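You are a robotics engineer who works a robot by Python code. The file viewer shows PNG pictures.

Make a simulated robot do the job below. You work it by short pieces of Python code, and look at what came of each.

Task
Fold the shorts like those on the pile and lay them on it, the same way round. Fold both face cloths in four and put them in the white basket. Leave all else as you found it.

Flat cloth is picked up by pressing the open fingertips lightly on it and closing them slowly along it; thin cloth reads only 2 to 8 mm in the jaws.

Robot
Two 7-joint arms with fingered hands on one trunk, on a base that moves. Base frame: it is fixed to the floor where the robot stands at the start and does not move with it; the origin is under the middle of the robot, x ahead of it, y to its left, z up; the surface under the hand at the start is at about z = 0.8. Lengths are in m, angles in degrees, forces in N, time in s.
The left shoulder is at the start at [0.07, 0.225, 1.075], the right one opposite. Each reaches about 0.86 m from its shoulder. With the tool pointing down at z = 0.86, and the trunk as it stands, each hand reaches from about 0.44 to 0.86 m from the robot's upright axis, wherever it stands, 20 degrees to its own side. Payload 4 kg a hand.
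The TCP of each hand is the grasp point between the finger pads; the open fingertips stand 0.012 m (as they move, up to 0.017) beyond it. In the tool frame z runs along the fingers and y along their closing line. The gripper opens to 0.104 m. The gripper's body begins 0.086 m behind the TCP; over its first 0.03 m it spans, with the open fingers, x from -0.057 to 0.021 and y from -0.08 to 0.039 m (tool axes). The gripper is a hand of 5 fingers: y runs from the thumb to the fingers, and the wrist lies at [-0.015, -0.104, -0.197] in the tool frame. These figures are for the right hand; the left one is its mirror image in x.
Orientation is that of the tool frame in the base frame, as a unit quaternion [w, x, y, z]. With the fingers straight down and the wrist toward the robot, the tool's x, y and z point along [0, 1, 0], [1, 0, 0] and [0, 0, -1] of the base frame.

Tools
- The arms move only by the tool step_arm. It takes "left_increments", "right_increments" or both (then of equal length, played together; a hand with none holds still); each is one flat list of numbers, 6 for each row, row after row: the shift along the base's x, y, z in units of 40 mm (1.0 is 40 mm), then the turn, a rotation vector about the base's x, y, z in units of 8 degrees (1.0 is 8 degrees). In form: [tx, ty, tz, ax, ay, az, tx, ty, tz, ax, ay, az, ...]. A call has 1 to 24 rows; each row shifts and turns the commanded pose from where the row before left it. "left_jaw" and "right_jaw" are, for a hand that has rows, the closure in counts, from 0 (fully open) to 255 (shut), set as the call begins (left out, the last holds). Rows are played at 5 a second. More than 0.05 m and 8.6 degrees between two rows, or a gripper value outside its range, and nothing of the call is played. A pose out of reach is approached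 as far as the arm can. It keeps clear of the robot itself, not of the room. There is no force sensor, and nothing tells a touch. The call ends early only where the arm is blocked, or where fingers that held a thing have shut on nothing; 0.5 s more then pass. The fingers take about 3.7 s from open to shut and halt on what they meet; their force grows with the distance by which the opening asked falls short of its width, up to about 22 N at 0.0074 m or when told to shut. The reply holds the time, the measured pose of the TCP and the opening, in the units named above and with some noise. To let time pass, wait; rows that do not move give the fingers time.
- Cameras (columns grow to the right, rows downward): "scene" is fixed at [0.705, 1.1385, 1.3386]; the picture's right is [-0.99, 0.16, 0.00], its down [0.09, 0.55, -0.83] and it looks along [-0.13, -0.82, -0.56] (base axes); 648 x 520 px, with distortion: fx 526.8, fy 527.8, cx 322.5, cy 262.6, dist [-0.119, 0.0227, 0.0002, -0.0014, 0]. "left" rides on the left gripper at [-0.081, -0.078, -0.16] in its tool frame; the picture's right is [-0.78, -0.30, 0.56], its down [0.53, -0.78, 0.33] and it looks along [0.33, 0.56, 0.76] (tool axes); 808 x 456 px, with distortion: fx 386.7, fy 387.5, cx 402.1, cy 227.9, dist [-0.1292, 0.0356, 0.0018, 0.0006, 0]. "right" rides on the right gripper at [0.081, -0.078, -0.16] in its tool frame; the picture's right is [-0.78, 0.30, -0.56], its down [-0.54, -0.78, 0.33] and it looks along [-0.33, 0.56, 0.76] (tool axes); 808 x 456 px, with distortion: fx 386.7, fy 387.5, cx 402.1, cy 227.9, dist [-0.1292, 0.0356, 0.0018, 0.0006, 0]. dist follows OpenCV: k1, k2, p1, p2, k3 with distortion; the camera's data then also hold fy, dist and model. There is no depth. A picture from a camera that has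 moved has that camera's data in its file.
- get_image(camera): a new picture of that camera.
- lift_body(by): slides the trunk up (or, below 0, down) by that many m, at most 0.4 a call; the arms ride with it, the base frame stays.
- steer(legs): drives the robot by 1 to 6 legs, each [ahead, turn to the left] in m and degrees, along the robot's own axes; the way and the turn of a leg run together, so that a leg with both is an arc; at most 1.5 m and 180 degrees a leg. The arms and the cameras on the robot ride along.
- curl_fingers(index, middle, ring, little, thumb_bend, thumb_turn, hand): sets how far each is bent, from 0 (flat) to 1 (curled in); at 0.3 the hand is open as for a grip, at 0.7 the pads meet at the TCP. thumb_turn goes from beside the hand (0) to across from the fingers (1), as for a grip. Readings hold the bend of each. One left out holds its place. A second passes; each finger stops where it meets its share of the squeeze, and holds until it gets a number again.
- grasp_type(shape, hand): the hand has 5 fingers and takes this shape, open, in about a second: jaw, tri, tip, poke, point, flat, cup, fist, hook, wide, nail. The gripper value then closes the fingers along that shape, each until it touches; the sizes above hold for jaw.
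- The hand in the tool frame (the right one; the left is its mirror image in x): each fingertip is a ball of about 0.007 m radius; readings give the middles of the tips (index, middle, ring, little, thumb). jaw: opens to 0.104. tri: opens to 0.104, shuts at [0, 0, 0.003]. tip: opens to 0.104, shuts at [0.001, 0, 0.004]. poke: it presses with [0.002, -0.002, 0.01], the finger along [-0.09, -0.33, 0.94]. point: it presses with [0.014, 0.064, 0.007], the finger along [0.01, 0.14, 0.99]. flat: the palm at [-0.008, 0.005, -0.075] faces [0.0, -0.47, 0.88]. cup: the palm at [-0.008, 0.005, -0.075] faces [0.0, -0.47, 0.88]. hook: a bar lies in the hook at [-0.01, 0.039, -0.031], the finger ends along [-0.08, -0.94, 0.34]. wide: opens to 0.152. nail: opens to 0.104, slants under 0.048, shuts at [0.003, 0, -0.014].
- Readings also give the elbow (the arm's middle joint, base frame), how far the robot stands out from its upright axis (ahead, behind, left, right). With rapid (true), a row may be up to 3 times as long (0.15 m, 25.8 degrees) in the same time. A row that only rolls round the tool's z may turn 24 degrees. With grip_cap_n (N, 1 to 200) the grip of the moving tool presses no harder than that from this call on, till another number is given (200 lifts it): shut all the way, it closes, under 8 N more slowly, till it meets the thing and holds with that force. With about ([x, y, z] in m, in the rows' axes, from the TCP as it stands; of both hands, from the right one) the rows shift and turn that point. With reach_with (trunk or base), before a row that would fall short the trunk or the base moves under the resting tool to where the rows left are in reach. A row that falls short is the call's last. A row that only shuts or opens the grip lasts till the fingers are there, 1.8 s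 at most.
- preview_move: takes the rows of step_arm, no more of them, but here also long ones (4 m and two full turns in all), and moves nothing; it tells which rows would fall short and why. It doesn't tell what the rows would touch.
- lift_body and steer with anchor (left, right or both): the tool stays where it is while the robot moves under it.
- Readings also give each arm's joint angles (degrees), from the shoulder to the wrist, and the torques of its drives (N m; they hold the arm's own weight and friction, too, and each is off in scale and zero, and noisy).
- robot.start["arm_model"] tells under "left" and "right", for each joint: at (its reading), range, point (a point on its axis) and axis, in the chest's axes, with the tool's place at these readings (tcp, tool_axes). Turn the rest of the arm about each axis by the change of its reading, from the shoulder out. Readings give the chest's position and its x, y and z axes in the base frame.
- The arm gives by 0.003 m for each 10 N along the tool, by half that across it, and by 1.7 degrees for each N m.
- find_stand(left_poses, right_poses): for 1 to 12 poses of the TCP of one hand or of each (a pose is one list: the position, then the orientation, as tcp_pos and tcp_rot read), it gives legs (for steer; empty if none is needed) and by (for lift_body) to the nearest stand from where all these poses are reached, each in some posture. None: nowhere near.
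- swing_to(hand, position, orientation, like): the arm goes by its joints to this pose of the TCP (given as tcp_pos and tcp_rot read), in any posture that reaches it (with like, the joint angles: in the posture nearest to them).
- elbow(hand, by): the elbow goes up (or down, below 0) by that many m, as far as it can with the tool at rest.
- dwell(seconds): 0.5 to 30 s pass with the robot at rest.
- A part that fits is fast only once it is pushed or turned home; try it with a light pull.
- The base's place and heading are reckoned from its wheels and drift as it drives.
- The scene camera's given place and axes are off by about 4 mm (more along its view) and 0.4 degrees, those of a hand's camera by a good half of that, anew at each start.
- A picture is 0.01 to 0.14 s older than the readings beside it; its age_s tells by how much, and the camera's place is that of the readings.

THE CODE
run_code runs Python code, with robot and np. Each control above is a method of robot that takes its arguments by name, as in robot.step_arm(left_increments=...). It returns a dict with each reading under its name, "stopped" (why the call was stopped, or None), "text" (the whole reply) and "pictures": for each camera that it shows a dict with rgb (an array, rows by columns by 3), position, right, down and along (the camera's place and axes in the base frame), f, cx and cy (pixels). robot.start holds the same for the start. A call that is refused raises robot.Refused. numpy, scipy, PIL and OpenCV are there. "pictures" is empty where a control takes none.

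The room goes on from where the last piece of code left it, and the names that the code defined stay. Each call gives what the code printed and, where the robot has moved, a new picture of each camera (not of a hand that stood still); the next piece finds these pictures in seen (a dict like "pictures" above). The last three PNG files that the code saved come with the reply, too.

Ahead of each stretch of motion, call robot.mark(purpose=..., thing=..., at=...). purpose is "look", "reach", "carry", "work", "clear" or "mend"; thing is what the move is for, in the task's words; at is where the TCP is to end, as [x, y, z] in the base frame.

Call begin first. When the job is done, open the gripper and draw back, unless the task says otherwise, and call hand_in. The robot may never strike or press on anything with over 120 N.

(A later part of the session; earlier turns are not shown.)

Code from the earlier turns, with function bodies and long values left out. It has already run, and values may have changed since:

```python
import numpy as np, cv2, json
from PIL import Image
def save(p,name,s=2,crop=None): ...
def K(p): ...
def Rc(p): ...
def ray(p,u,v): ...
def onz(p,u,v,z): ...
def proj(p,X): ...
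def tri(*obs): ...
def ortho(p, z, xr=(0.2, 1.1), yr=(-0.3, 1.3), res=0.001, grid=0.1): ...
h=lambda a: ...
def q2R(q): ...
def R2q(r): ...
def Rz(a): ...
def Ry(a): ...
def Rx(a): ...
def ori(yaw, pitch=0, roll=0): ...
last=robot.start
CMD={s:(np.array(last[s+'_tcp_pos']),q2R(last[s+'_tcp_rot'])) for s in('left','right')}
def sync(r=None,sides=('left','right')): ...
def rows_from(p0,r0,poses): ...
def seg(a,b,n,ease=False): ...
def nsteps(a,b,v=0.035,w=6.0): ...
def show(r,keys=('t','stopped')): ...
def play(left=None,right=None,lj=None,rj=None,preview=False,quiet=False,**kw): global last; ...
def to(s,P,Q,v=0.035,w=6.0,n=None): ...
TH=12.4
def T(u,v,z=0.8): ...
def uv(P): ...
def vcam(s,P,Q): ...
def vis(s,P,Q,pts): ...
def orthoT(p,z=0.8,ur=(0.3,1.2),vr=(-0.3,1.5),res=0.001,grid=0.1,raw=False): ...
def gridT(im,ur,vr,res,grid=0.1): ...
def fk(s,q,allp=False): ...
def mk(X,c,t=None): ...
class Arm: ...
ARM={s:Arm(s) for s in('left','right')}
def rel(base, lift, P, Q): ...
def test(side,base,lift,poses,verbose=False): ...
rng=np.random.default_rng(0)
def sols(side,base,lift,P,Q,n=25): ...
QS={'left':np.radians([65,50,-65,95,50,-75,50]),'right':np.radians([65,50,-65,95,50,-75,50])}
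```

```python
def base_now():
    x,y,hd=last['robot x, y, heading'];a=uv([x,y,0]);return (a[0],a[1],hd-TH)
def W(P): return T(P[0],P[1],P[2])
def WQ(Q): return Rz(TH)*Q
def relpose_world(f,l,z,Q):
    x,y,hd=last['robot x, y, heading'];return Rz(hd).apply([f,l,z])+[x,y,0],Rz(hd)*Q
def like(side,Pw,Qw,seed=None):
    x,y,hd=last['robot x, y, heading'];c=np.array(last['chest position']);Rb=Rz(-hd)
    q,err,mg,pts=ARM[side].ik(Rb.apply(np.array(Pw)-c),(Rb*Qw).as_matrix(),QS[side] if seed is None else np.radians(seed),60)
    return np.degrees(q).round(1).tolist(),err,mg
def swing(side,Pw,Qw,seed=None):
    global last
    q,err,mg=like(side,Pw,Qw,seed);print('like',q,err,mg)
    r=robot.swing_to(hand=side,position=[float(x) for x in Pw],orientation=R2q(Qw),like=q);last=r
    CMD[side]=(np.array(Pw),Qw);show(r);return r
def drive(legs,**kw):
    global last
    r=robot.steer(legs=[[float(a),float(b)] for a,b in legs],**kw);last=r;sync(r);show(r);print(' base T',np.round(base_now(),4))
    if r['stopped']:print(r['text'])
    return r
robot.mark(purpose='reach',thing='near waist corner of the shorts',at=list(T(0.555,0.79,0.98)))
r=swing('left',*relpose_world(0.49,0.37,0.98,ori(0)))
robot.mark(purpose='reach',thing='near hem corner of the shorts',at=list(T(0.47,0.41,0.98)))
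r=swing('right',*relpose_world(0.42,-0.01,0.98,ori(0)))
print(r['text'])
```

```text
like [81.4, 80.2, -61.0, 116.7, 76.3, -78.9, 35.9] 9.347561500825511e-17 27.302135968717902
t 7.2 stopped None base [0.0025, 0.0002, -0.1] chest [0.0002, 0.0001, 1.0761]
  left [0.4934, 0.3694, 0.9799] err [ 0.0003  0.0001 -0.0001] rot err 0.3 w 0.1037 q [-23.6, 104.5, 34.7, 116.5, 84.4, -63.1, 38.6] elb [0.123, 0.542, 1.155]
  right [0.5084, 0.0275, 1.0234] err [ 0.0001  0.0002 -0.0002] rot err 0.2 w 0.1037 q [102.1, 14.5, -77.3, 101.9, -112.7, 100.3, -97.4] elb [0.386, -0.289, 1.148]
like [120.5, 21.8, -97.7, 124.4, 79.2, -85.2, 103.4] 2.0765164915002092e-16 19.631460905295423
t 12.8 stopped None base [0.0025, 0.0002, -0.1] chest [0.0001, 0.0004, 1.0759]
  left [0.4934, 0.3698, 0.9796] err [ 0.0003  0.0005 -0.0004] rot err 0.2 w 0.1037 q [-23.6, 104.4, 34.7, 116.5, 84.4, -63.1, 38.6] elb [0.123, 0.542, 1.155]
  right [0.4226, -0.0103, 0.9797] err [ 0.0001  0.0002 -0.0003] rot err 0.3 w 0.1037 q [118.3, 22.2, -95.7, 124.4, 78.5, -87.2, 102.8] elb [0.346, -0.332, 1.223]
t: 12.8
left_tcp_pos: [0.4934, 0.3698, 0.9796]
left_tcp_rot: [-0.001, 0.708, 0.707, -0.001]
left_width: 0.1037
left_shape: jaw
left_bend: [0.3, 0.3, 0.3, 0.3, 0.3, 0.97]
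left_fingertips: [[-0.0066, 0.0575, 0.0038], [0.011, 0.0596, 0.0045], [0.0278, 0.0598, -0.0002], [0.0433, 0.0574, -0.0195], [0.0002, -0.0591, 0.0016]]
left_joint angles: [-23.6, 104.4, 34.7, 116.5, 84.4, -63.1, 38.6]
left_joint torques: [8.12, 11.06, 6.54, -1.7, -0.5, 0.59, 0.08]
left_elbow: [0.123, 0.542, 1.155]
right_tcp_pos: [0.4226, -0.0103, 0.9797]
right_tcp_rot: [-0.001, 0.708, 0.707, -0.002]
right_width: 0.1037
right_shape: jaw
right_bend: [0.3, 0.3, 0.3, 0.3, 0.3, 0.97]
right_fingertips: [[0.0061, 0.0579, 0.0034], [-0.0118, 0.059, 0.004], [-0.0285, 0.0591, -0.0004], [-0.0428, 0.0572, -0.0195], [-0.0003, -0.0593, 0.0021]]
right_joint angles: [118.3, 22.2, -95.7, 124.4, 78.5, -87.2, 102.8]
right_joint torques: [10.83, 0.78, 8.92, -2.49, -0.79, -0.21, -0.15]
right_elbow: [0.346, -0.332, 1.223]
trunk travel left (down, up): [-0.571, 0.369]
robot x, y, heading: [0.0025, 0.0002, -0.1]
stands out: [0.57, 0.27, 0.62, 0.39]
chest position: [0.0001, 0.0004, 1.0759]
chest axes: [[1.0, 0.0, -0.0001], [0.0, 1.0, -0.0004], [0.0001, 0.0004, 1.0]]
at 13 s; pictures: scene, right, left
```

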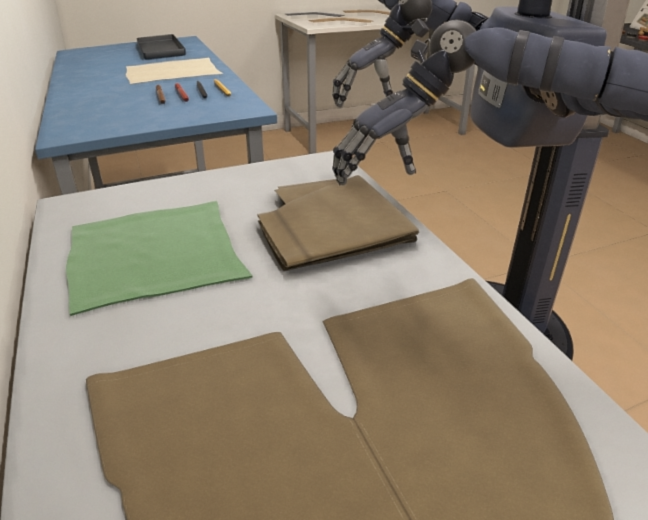

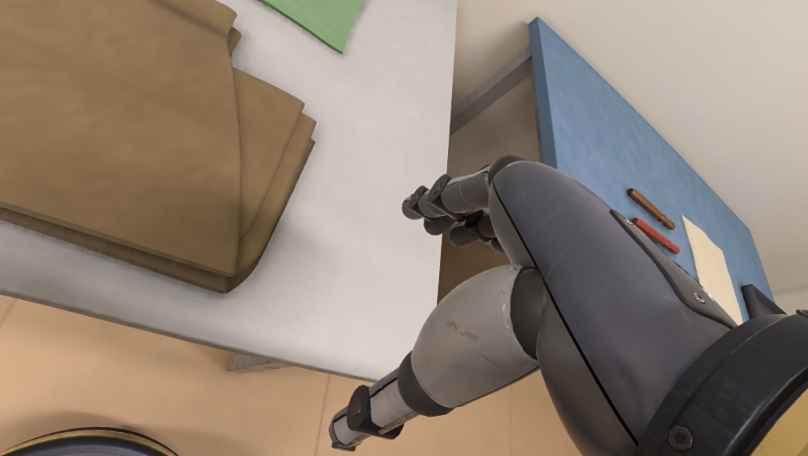

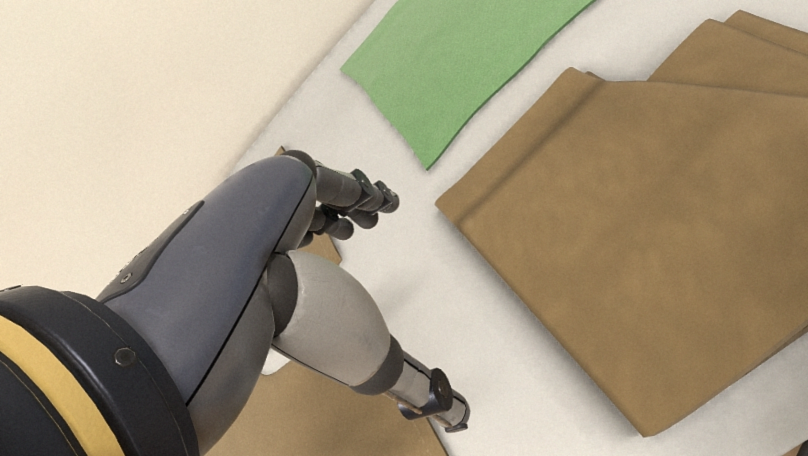

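```python
L2,R2,S2=seen['left'],seen['right'],seen['scene']
def gam(im,g=0.7): return (255*(im/255.)**g).astype(np.uint8)
save(gam(R2['rgb']),'r.png',4,(0,0,400,320));save(gam(L2['rgb']),'l.png',3,(400,0,808,456))
def prev_rel(base,left=None,right=None,lift=0):
    a={}
    for s,pp in(('left',left),('right',right)):
        if pp:
            out=[]
            for P,Q in pp:
                p,o=rel(base,lift,P,Q);out.append(relpose_world(p[0],p[1],p[2]+1.075,o))
            a[s+'_increments']=rows_from(*CMD[s],out)
    r=robot.preview_move(**a);print(r['text'].split('left fingertips')[0].split('right fingertips')[0].strip())
d=0.3
prev_rel((0.06,0.41,0),
 left=[((0.555,0.8,0.815),ori(0)),((0.56,0.8,0.86),ori(0)),((0.59,0.8,0.92),ori(0)),((0.91-d,0.8,0.87),ori(0,-15)),((0.93-d,0.8,0.825),ori(0,-20))],
 right=[((0.44,0.41,0.815),ori(0)),((0.48,0.41,0.93),ori(0)),((0.59,0.41,1.05),ori(0)),((1.0-d,0.41,0.93),ori(0,-15)),((1.04-d,0.41,0.825),ori(0,-20))])
prev_rel((0.36,0.41,28),
 left=[((0.8,0.65,0.95),ori(45)),((0.765,0.575,0.9),ori(90)),((0.765,0.575,0.815),ori(90)),((0.765,0.575,1.1),ori(90))],
 right=[((1.0,0.45,0.95),ori(45)),((1.0,0.575,0.9),ori(90)),((1.0,0.575,0.815),ori(90)),((1.0,0.575,1.1),ori(90))])
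```

```text
every row is in reach
left hand would fall short: row 1, 2, 3, 4 (row 1: joint 1, 2 at its end (1 is at the shoulder); short by 0.091 m and 4.0 degrees; another posture of the arm reaches the last pose; with reach_with the robot looks for a place from which the rows are in reach)
at 13 s; pictures: scene, r.png, l.png
```

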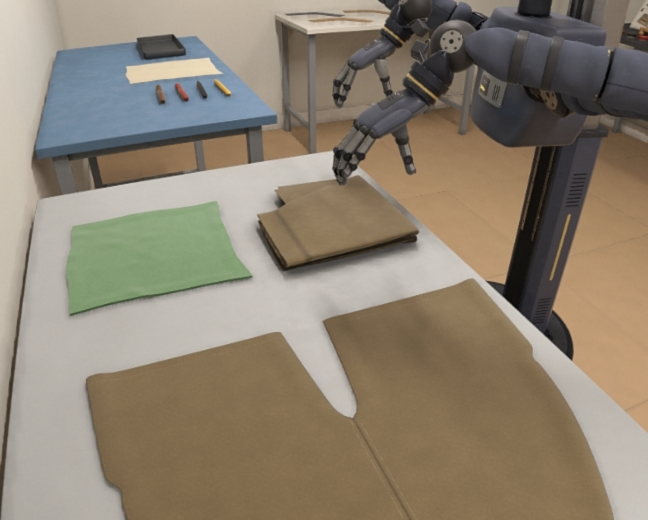

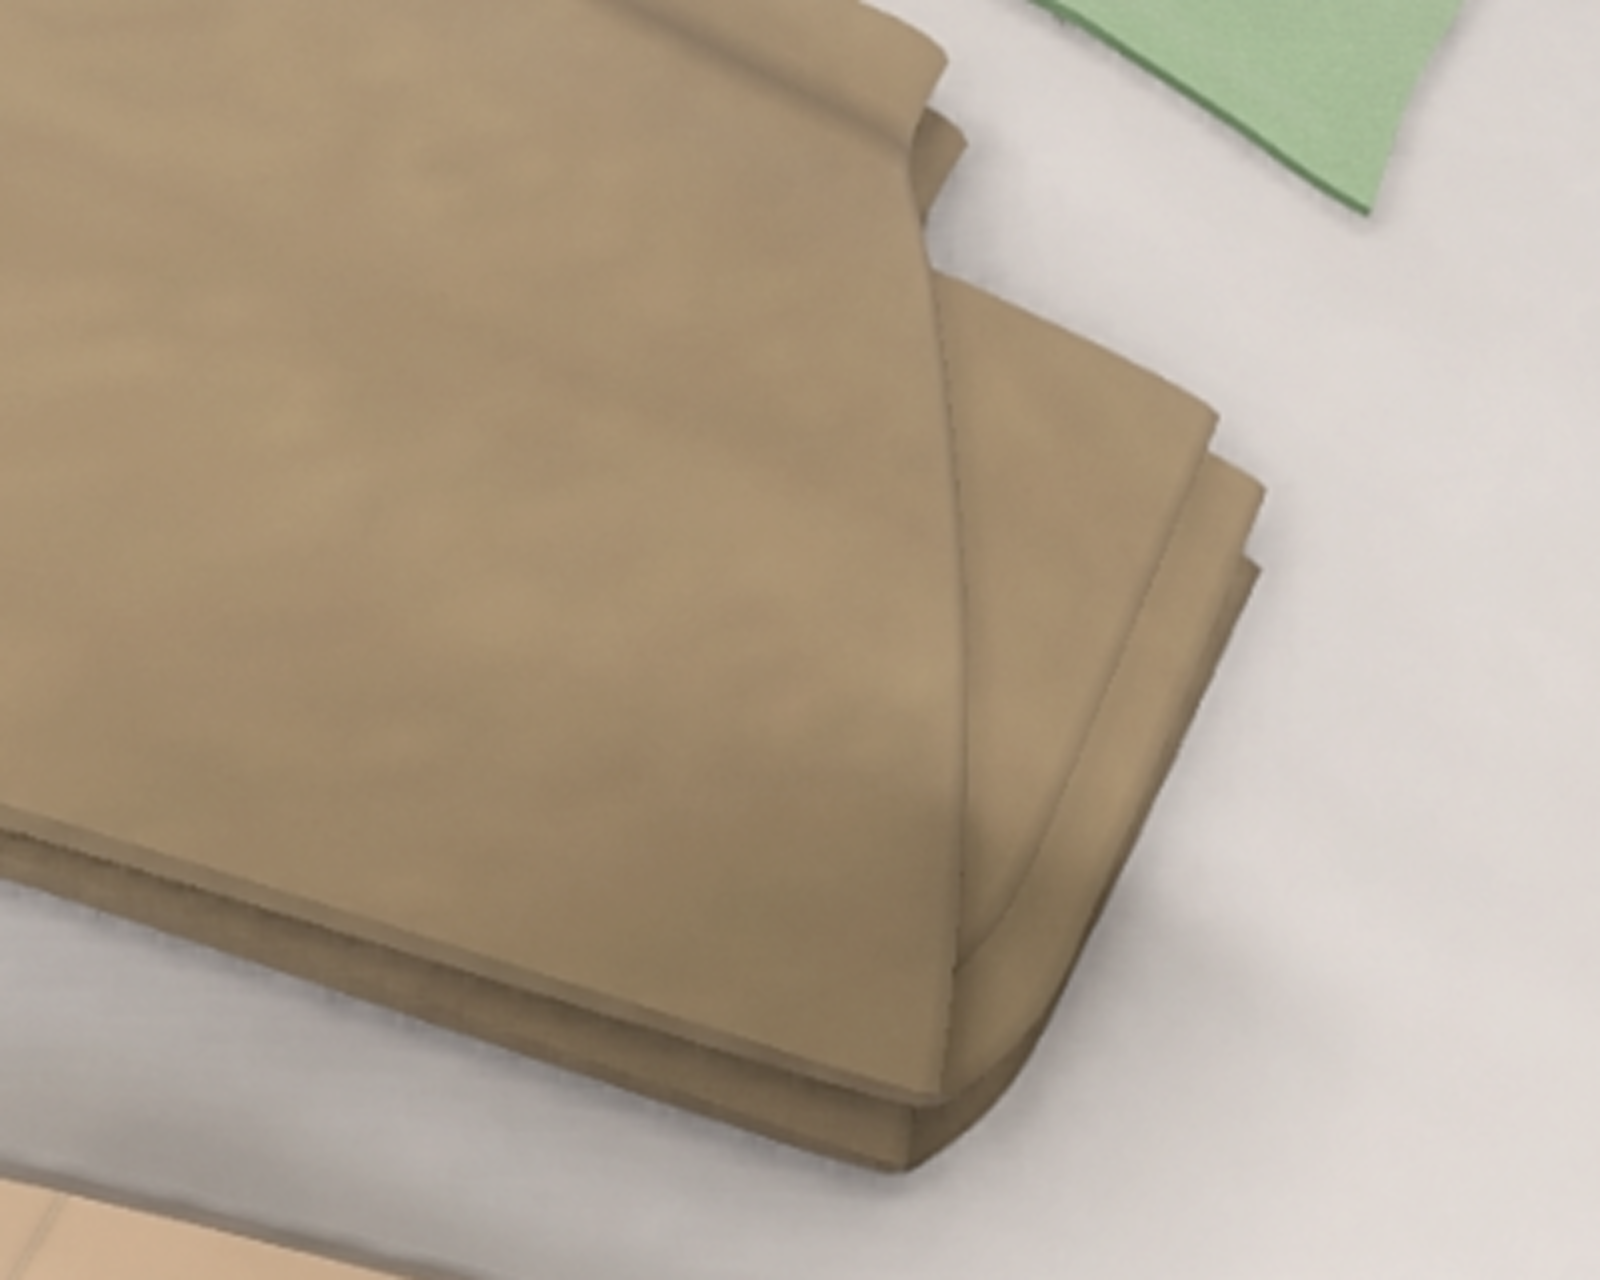

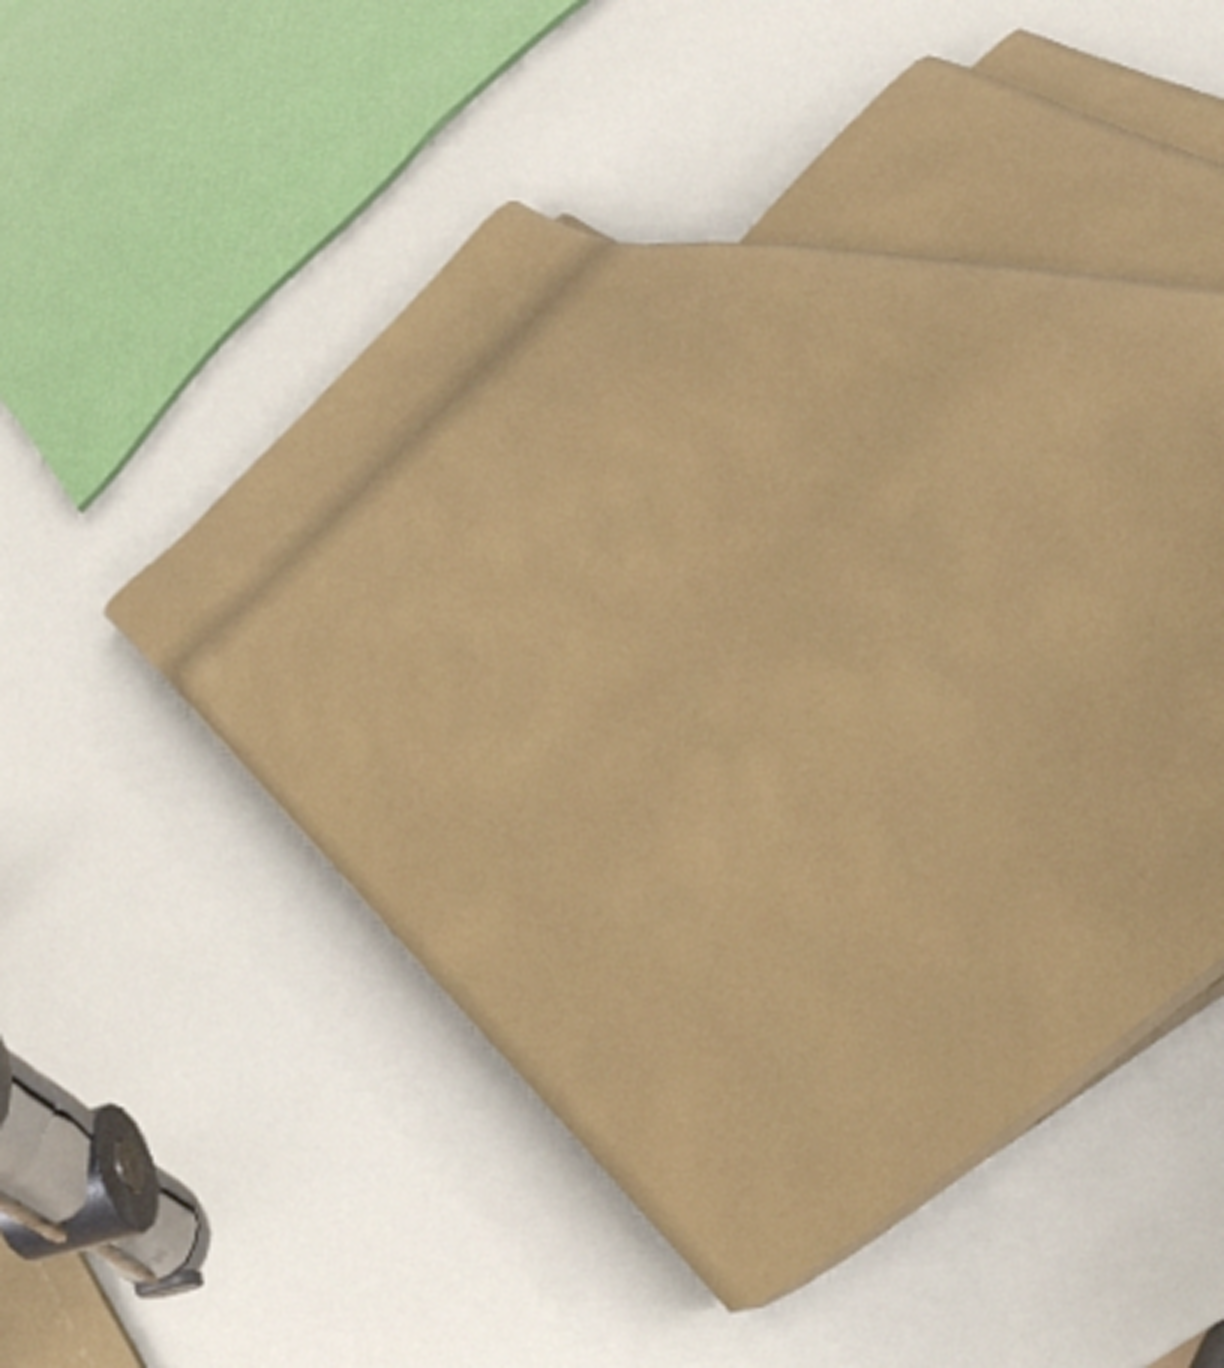

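```python
def legs_to(u,v,hd,back=False):
    b=base_now();d=np.array([u-b[0],v-b[1]]);a=np.degrees(np.arctan2(d[1],d[0]));L_=np.linalg.norm(d)
    if back:a+=180;L_=-L_
    wr=lambda x:(x+180)%360-180
    return [[0,wr(a-b[2])],[L_,0],[0,wr(hd-a)]]
lg=legs_to(0.06,0.41,0);print(lg)
robot.mark(purpose='reach',thing='near edge of the shorts',at=list(T(0.48,0.40,0.98)))
r=drive(lg)
def snap():
    return {c:robot.get_image(camera=c)['pictures'][c] for c in('scene','left','right')}
C=snap()
ur,vr=(0.3,1.15),(0.1,1.0)
Image.fromarray(np.hstack([orthoT(C['left'],0.802,ur,vr),orthoT(C['right'],0.802,ur,vr)])).save('o.png')
```

```text
[[0, np.float64(94.52244612488391)], [np.float64(0.41430947370293136), 0], [0, np.float64(-82.02244612488394)]]
t 23.1 stopped None base [-0.0241, 0.4238, 10.0] chest [-0.0216, 0.4234, 1.0759]
  left [0.399, 0.8734, 0.9801] err [0. 0. 0.] rot err 0.0 w 0.1037 q [-23.4, 104.3, 34.5, 116.7, 84.2, -63.0, 38.8] elb [0.003, 0.978, 1.155]
  right [0.3962, 0.4874, 0.9796] err [0. 0. 0.] rot err 0.0 w 0.1037 q [118.2, 22.2, -95.6, 124.4, 78.2, -87.3, 102.9] elb [0.378, 0.158, 1.222]
 base T [ 0.0675  0.4191 -2.4   ]
at 23 s; pictures: scene, right, left, o.png
```

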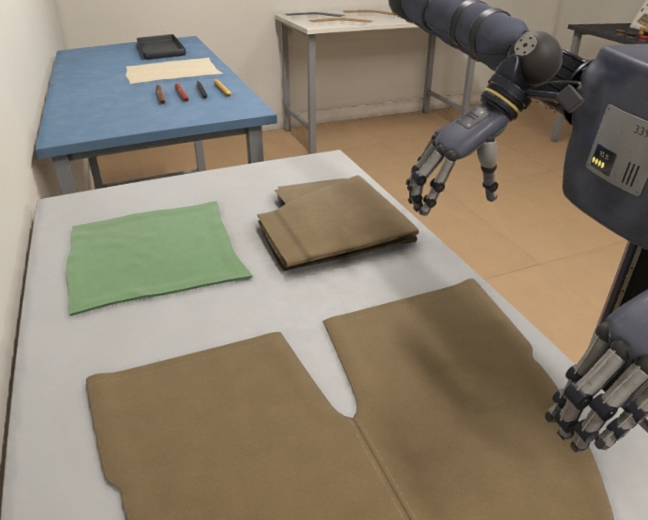

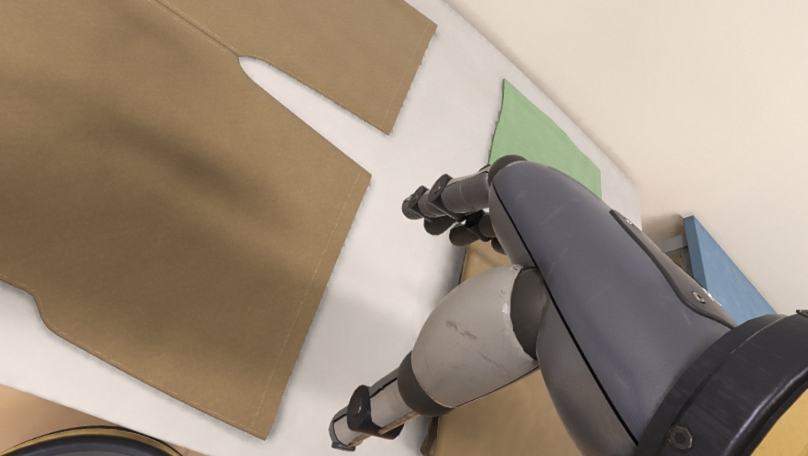

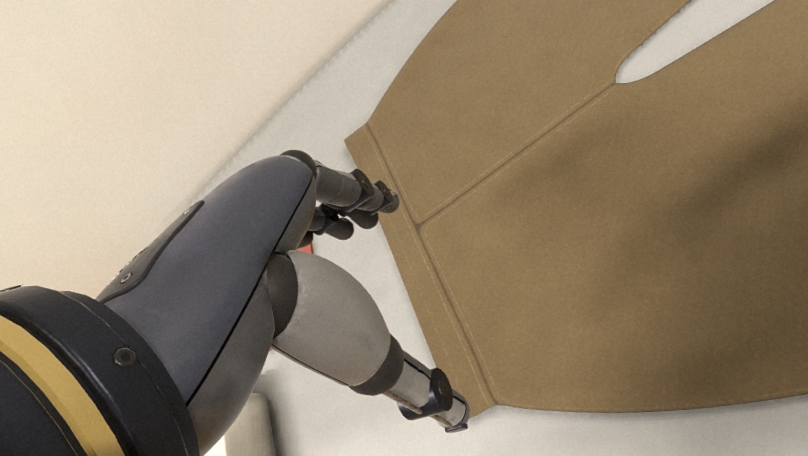

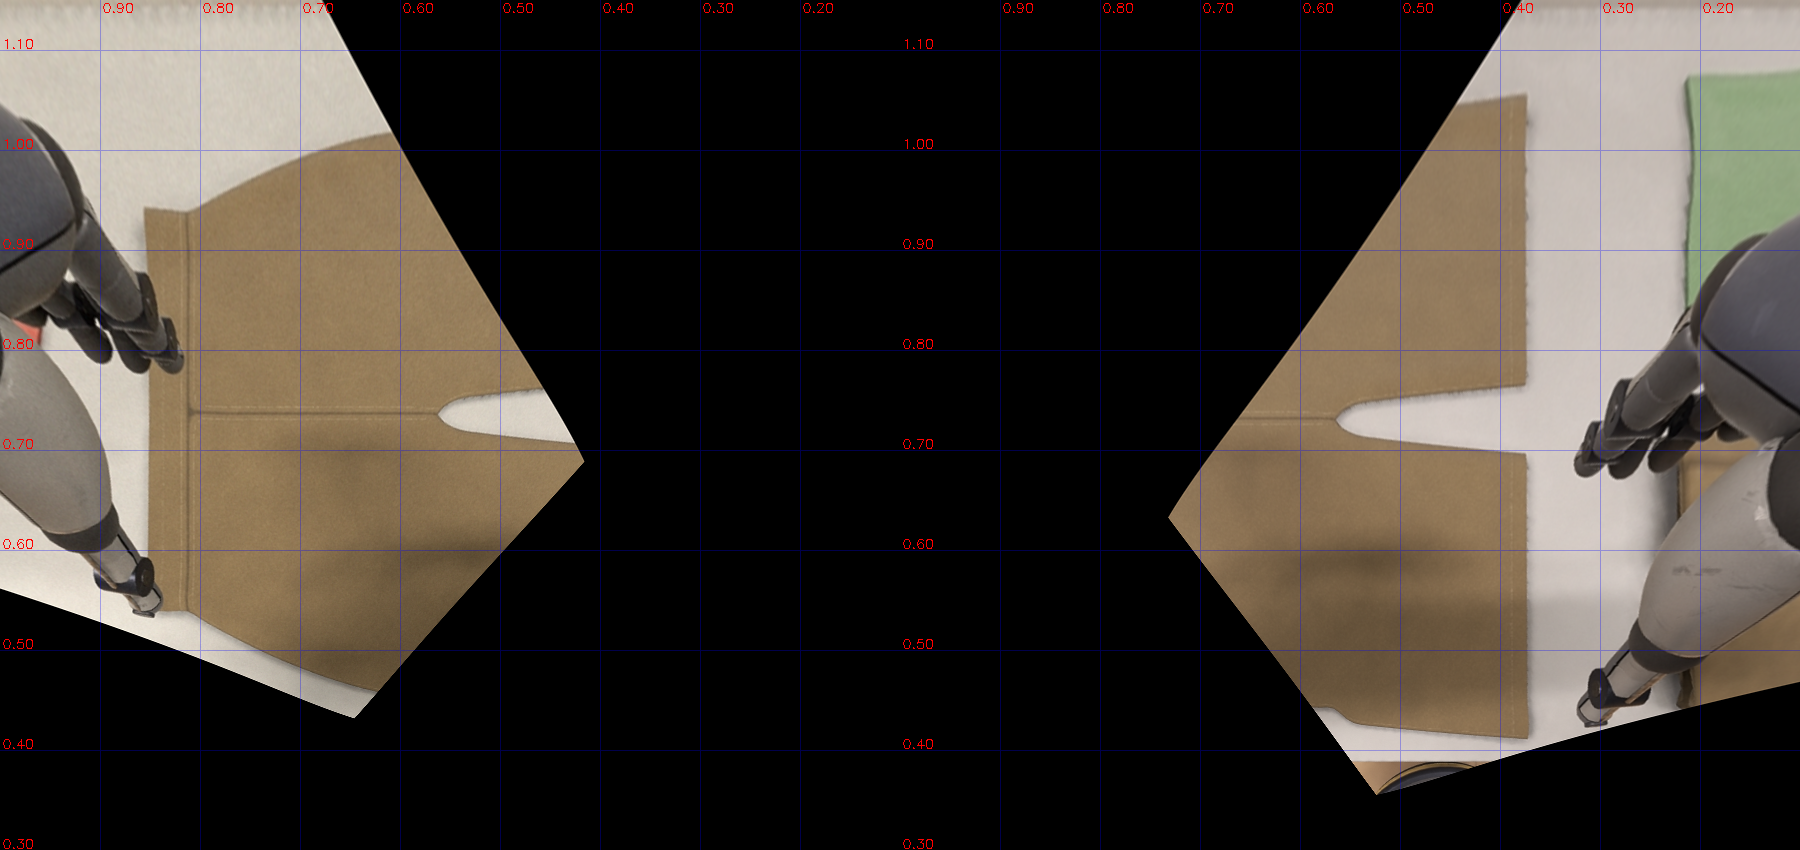

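```python
def cur(s): return uv(CMD[s][0]).astype(float),Rz(-TH)*CMD[s][1]
def toT(s,P,Q,**k): return to(s,W(P),WQ(Q),**k)
def tips(r=None):
    r=r or last
    for s in('left','right'):
        P=np.array(r[s+'_tcp_pos']);Q=q2R(r[s+'_tcp_rot'])
        print(' ',s,'tool',r[s+'_fingertips'],'\n    T',[uv(P+Q.apply(t)).tolist() for t in r[s+'_fingertips']],'\n    bend',r[s+'_bend'],'tq',r[s+'_joint torques'])
print(tri((C['left'],616,79),(C['right'],239,57)))
robot.mark(purpose='reach',thing='near edge of the shorts',at=list(T(0.447,0.412,0.835)))
r=play(left=toT('left',(0.568,0.812,0.838),ori(0),n=11),right=toT('right',(0.446,0.412,0.838),ori(0),n=11),lj=155,rj=155)
tips()
```

```text
(array([0.5945, 0.7068, 0.8052]), [0.0034, 0.0034])
t 25.7 stopped None base [-0.0241, 0.4238, 10.0] chest [-0.0217, 0.4237, 1.0755]
  left [0.38, 0.9154, 0.8375] err [-0.0004  0.0004 -0.0005] rot err 0.3 w 0.0418 q [-32.3, 93.4, 22.7, 117.0, 64.5, -49.9, 41.6] elb [-0.021, 0.986, 1.089]
  right [0.3468, 0.4987, 0.8378] err [-0.0003  0.0005 -0.0002] rot err 0.3 w 0.0411 q [104.0, 11.9, -109.4, 131.8, 56.7, -87.3, 122.7] elb [0.409, 0.222, 1.148]
  left tool [[-0.0052, 0.0269, 0.0039], [0.0113, 0.027, 0.0041], [0.0274, 0.0281, 0.0], [0.0436, 0.0295, -0.0129], [0.0001, -0.0283, 0.0025]] 
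    T [[0.5946, 0.8073, 0.8336], [0.5947, 0.8238, 0.8333], [0.5958, 0.8399, 0.8373], [0.5972, 0.8562, 0.8502], [0.5394, 0.8125, 0.8351]] 
    bend [0.55, 0.54, 0.54, 0.55, 0.53, 1.0] tq [7.0, 11.65, 6.69, 0.15, -0.42, 0.53, -0.02]
  right tool [[0.0061, 0.0276, 0.0038], [-0.0106, 0.0278, 0.0043], [-0.0272, 0.0276, 0.0002], [-0.0424, 0.0296, -0.012], [0.0007, -0.0281, 0.0032]] 
    T [[0.4734, 0.4185, 0.8339], [0.4735, 0.4018, 0.8335], [0.4733, 0.3852, 0.8376], [0.4752, 0.3701, 0.8498], [0.4177, 0.4134, 0.8346]] 
    bend [0.54, 0.54, 0.54, 0.54, 0.53, 1.0] tq [10.94, 0.93, 8.37, -0.83, -0.69, -0.6, -0.05]
at 26 s; pictures: scene, right, left
```

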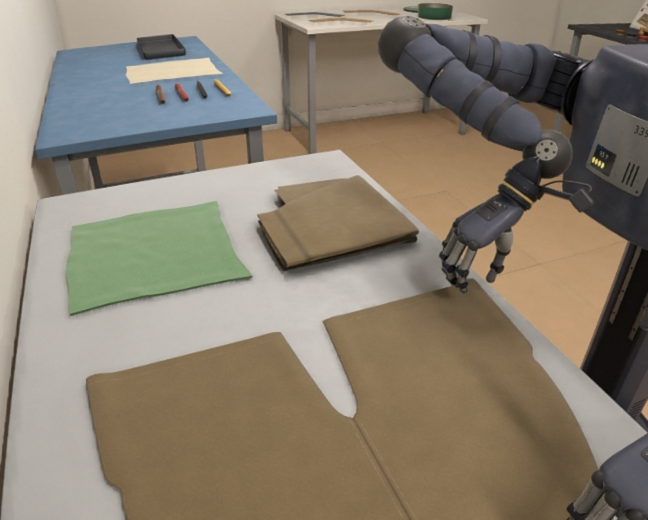

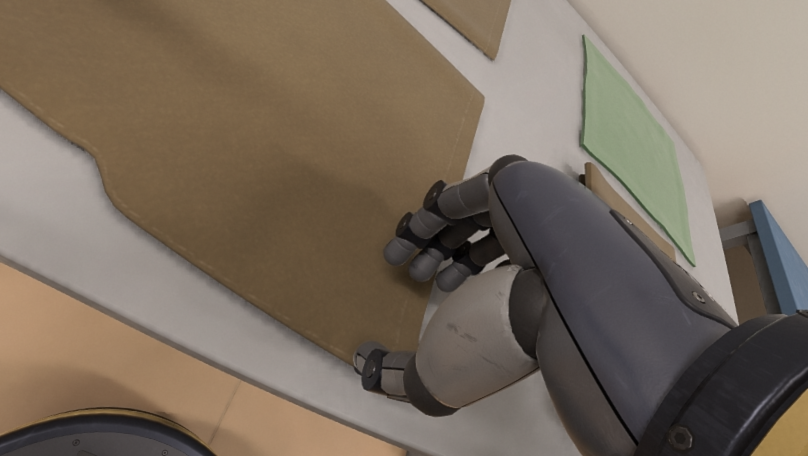

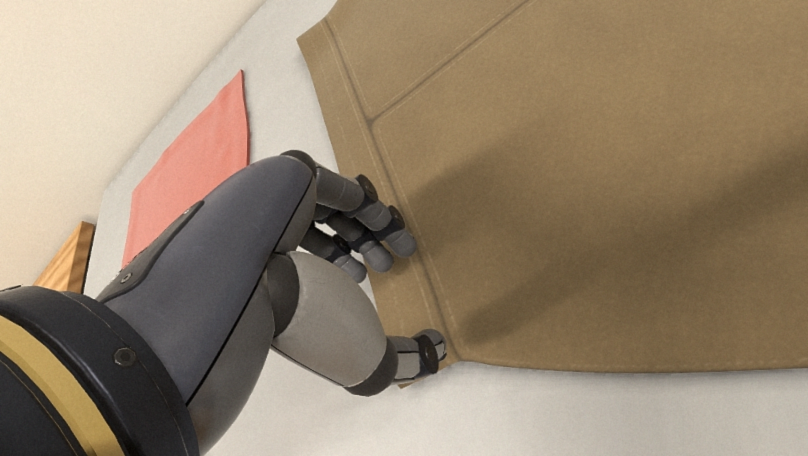

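```python
C2=snap()
for s,a,b in(('right',(371,176),(484.5,97)),('right',(389,134.5),(493.5,59.5)),('left',(418,226),(370,123)),('left',(345,140),(296.5,38)),('left',(497,404),(462,362))):
    X,e=tri((C[s],*a),(C2[s],*b));print(s,uv(X),e)
ims=[]
for s,(u0,v0) in(('left',(0.568,0.812)),('right',(0.446,0.412))):
    ur,vr=(u0-0.08,u0+0.12),(v0-0.1,v0+0.1)
    im=orthoT(C2[s],0.802,ur,vr,0.00025,0.02)
    P=np.array(last[s+'_tcp_pos']);Q=q2R(last[s+'_tcp_rot'])
    for t in last[s+'_fingertips']:
        a=uv(P+Q.apply(t));cv2.circle(im,(int((vr[1]-a[1])/0.00025),int((ur[1]-a[0])/0.00025)),28,(0,255,0),1)
    ims.append(im[:799,:799])
Image.fromarray(np.hstack(ims)).save('o.png')
```

```text
right [0.6913 0.3756 0.8059] [0.0, 0.0]
right [0.7658 0.3751 0.8032] [0.0005, 0.0005]
left [0.7392 0.8105 0.8002] [0.0008, 0.0008]
left [0.9224 0.8486 0.8153] [0.0006, 0.0006]
left [0.5404 0.8161 0.7926] [0.0003, 0.0003]
at 26 s; pictures: o.png
```

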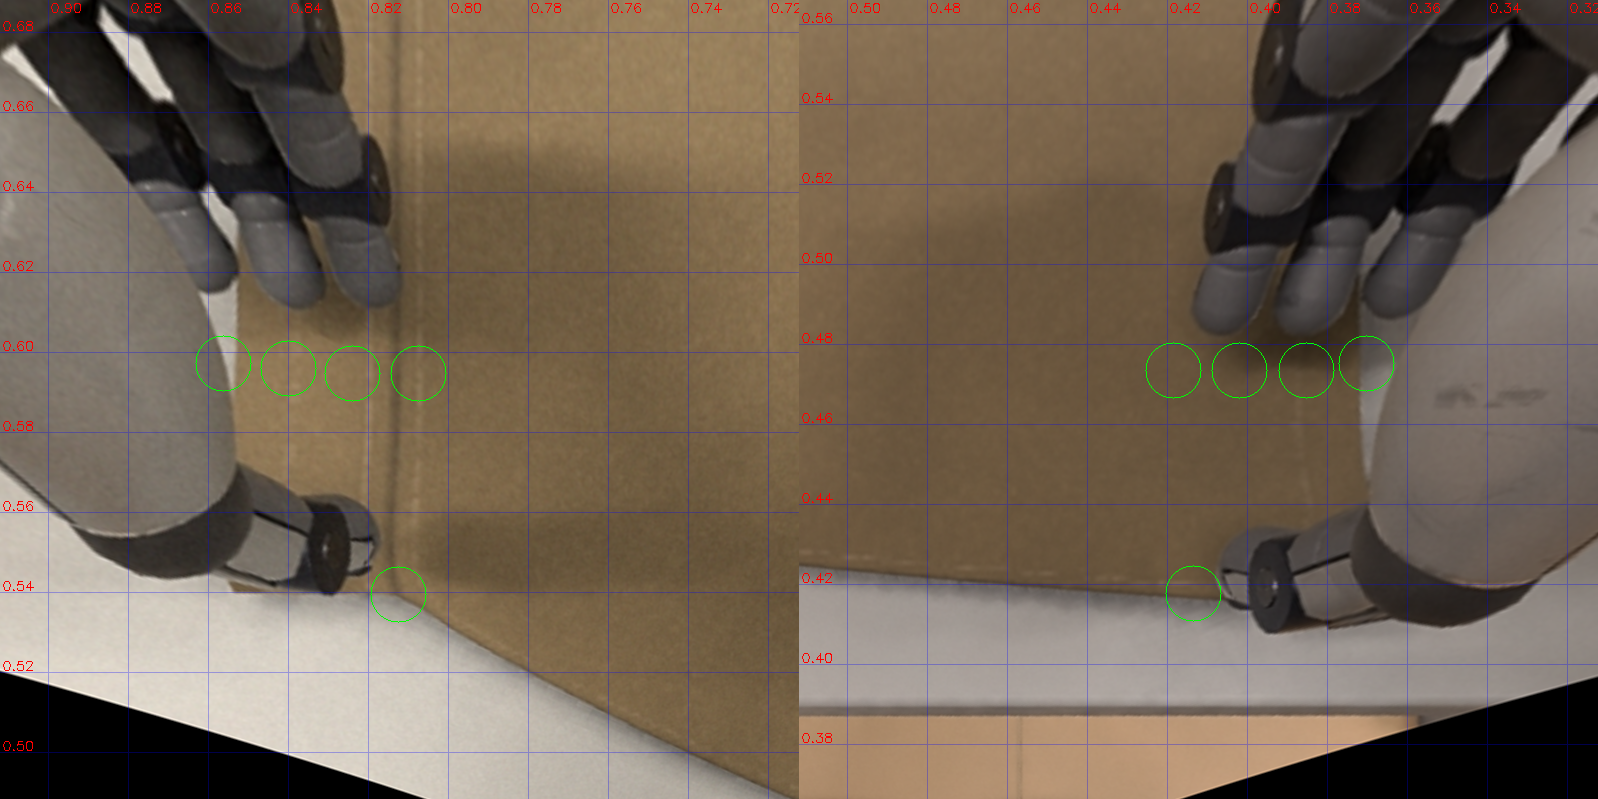

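```python
r=play(left=toT('left',(0.574,0.812,0.811),ori(0),n=4),right=toT('right',(0.452,0.412,0.811),ori(0),n=4))
tips()
```

```text
t 27.0 stopped None base [-0.0241, 0.4238, 10.0] chest [-0.0225, 0.4232, 1.0759]
  left [0.3864, 0.9159, 0.8125] err [ 0.0002 -0.0004  0.0015] rot err 0.2 w 0.0418 q [-37.7, 98.2, 20.8, 115.0, 60.9, -42.4, 47.5] elb [-0.003, 0.986, 1.107]
  right [0.3526, 0.4995, 0.813] err [-0.0004  0.0001  0.002 ] rot err 0.3 w 0.0411 q [101.5, 11.1, -113.2, 130.1, 52.1, -85.7, 123.8] elb [0.412, 0.226, 1.134]
  left tool [[-0.0052, 0.0269, 0.0039], [0.0105, 0.0277, 0.0037], [0.0274, 0.0281, 0.0], [0.0436, 0.0295, -0.0129], [0.0001, -0.0283, 0.0025]] 
    T [[0.601, 0.8064, 0.8086], [0.6017, 0.8221, 0.8088], [0.6021, 0.839, 0.8125], [0.6035, 0.8552, 0.8254], [0.5458, 0.8116, 0.81]] 
    bend [0.55, 0.55, 0.54, 0.55, 0.53, 1.0] tq [6.99, 9.43, 4.7, 0.25, -0.19, 0.18, 0.02]
  right tool [[0.0061, 0.0276, 0.0038], [-0.0109, 0.0268, 0.0038], [-0.0272, 0.0276, 0.0002], [-0.0424, 0.0296, -0.012], [0.0007, -0.0281, 0.0032]] 
    T [[0.4793, 0.4181, 0.8093], [0.4784, 0.4011, 0.8093], [0.4791, 0.3848, 0.8129], [0.481, 0.3696, 0.8251], [0.4235, 0.413, 0.8097]] 
    bend [0.55, 0.55, 0.54, 0.54, 0.53, 1.0] tq [10.58, 0.87, 6.44, 0.66, -0.33, -0.34, -0.05]
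at 27 s; pictures: scene, right, left
```

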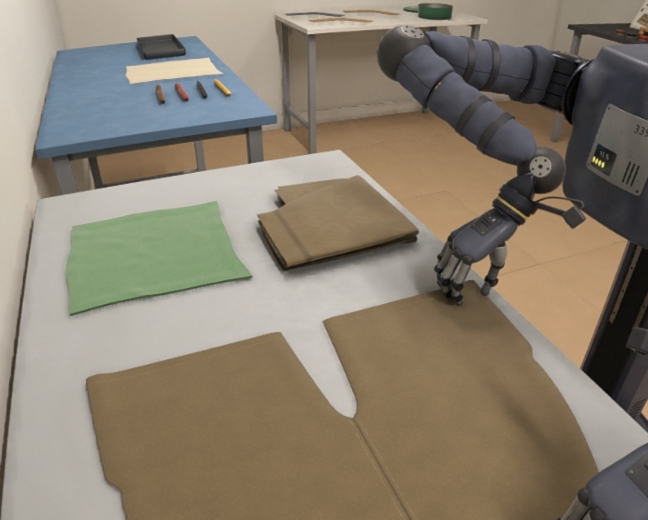

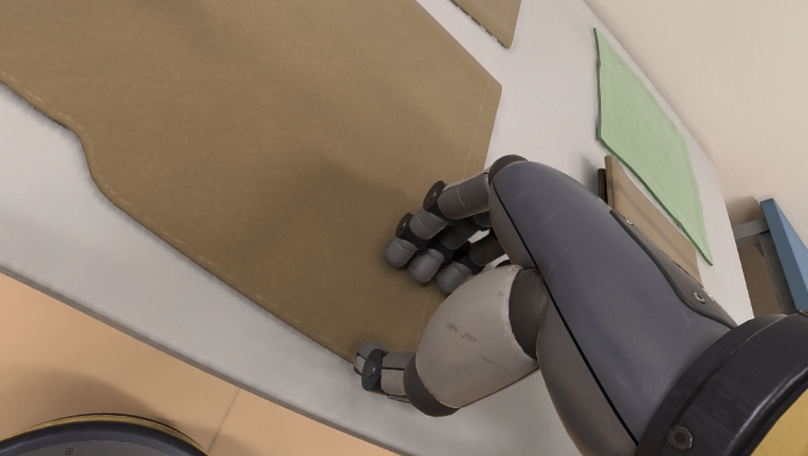

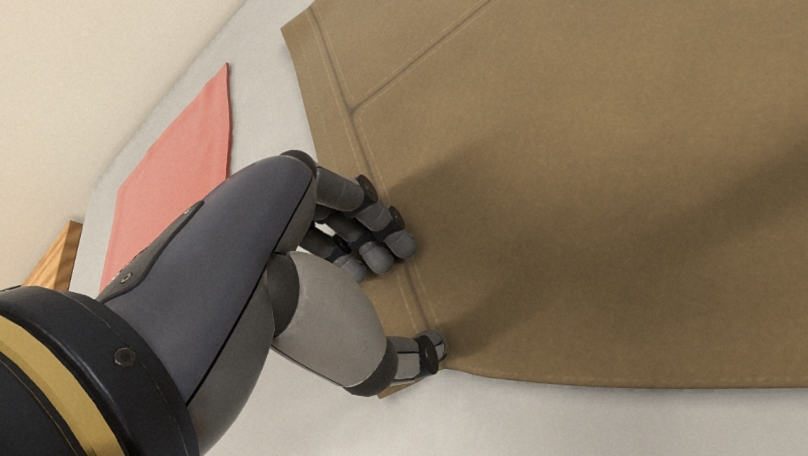

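```python
def chain(s,wps):
    # wps: list of (P,Q,n) in table frame
    a=CMD[s];out=[]
    for P,Q,n in wps:
        b=(W(P),WQ(Q));out+=seg(a,b,n);a=b
    return out
robot.mark(purpose='work',thing='shorts: pinch the near edge and fold leg on leg',at=list(T(1.03,0.412,0.825)))
r=play(left=chain('left',[((0.5765,0.812,0.8107),ori(0,1.5),1),((0.592,0.812,0.8107),ori(0,1.5),6),((0.592,0.812,0.8107),ori(0,1.5),3)]),
       right=chain('right',[((0.4545,0.412,0.811),ori(0,1),1),((0.470,0.412,0.811),ori(0,1),6),((0.470,0.412,0.811),ori(0,1),3)]),lj=255,rj=255)
tips()
C=snap()
save(gam(C['left']['rgb'],0.8),'l.png',3,(250,150,650,456));save(gam(C['right']['rgb'],0.8),'r.png',3,(158,150,558,456))
```

```text
t 29.5 stopped None base [-0.0241, 0.4238, 10.0] chest [-0.0229, 0.4228, 1.0758]
  left [0.4038, 0.9195, 0.8141] err [-0.     -0.0007  0.0034] rot err 0.3 w 0.0 q [-40.7, 102.1, 21.5, 112.6, 59.7, -38.0, 50.8] elb [0.014, 0.985, 1.121]
  right [0.37, 0.504, 0.8141] err [-0.0006  0.0007  0.0031] rot err 0.3 w 0.0 q [101.6, 12.0, -113.5, 127.8, 51.1, -84.1, 121.3] elb [0.4121, 0.221, 1.134]
  left tool [[-0.0073, 0.0042, 0.0044], [0.011, 0.0038, 0.0035], [0.0278, 0.0011, -0.0002], [0.0433, 0.0007, -0.0123], [-0.0009, -0.0129, 0.0032]] 
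    T [[0.5962, 0.804, 0.8099], [0.5957, 0.8223, 0.8107], [0.593, 0.8391, 0.8142], [0.5922, 0.8547, 0.8263], [0.579, 0.8104, 0.8105]] 
    bend [0.69, 0.71, 0.71, 0.72, 0.69, 1.0] tq [6.46, 8.26, 3.83, -0.85, -0.37, -0.23, -0.07]
  right tool [[0.0053, 0.0027, 0.004], [-0.011, 0.0021, 0.0027], [-0.0273, 0.0002, 0.0009], [-0.0431, 0.0019, -0.0123], [-0.0001, -0.0106, 0.0044]] 
    T [[0.4724, 0.4181, 0.8102], [0.4717, 0.4018, 0.8114], [0.4698, 0.3855, 0.8132], [0.4712, 0.3697, 0.8264], [0.4591, 0.4127, 0.8095]] 
    bend [0.7, 0.71, 0.72, 0.72, 0.7, 1.0] tq [9.94, 0.64, 5.61, -0.16, -0.3, -0.48, -0.2]
at 30 s; pictures: scene, right, left, l.png, r.png
```

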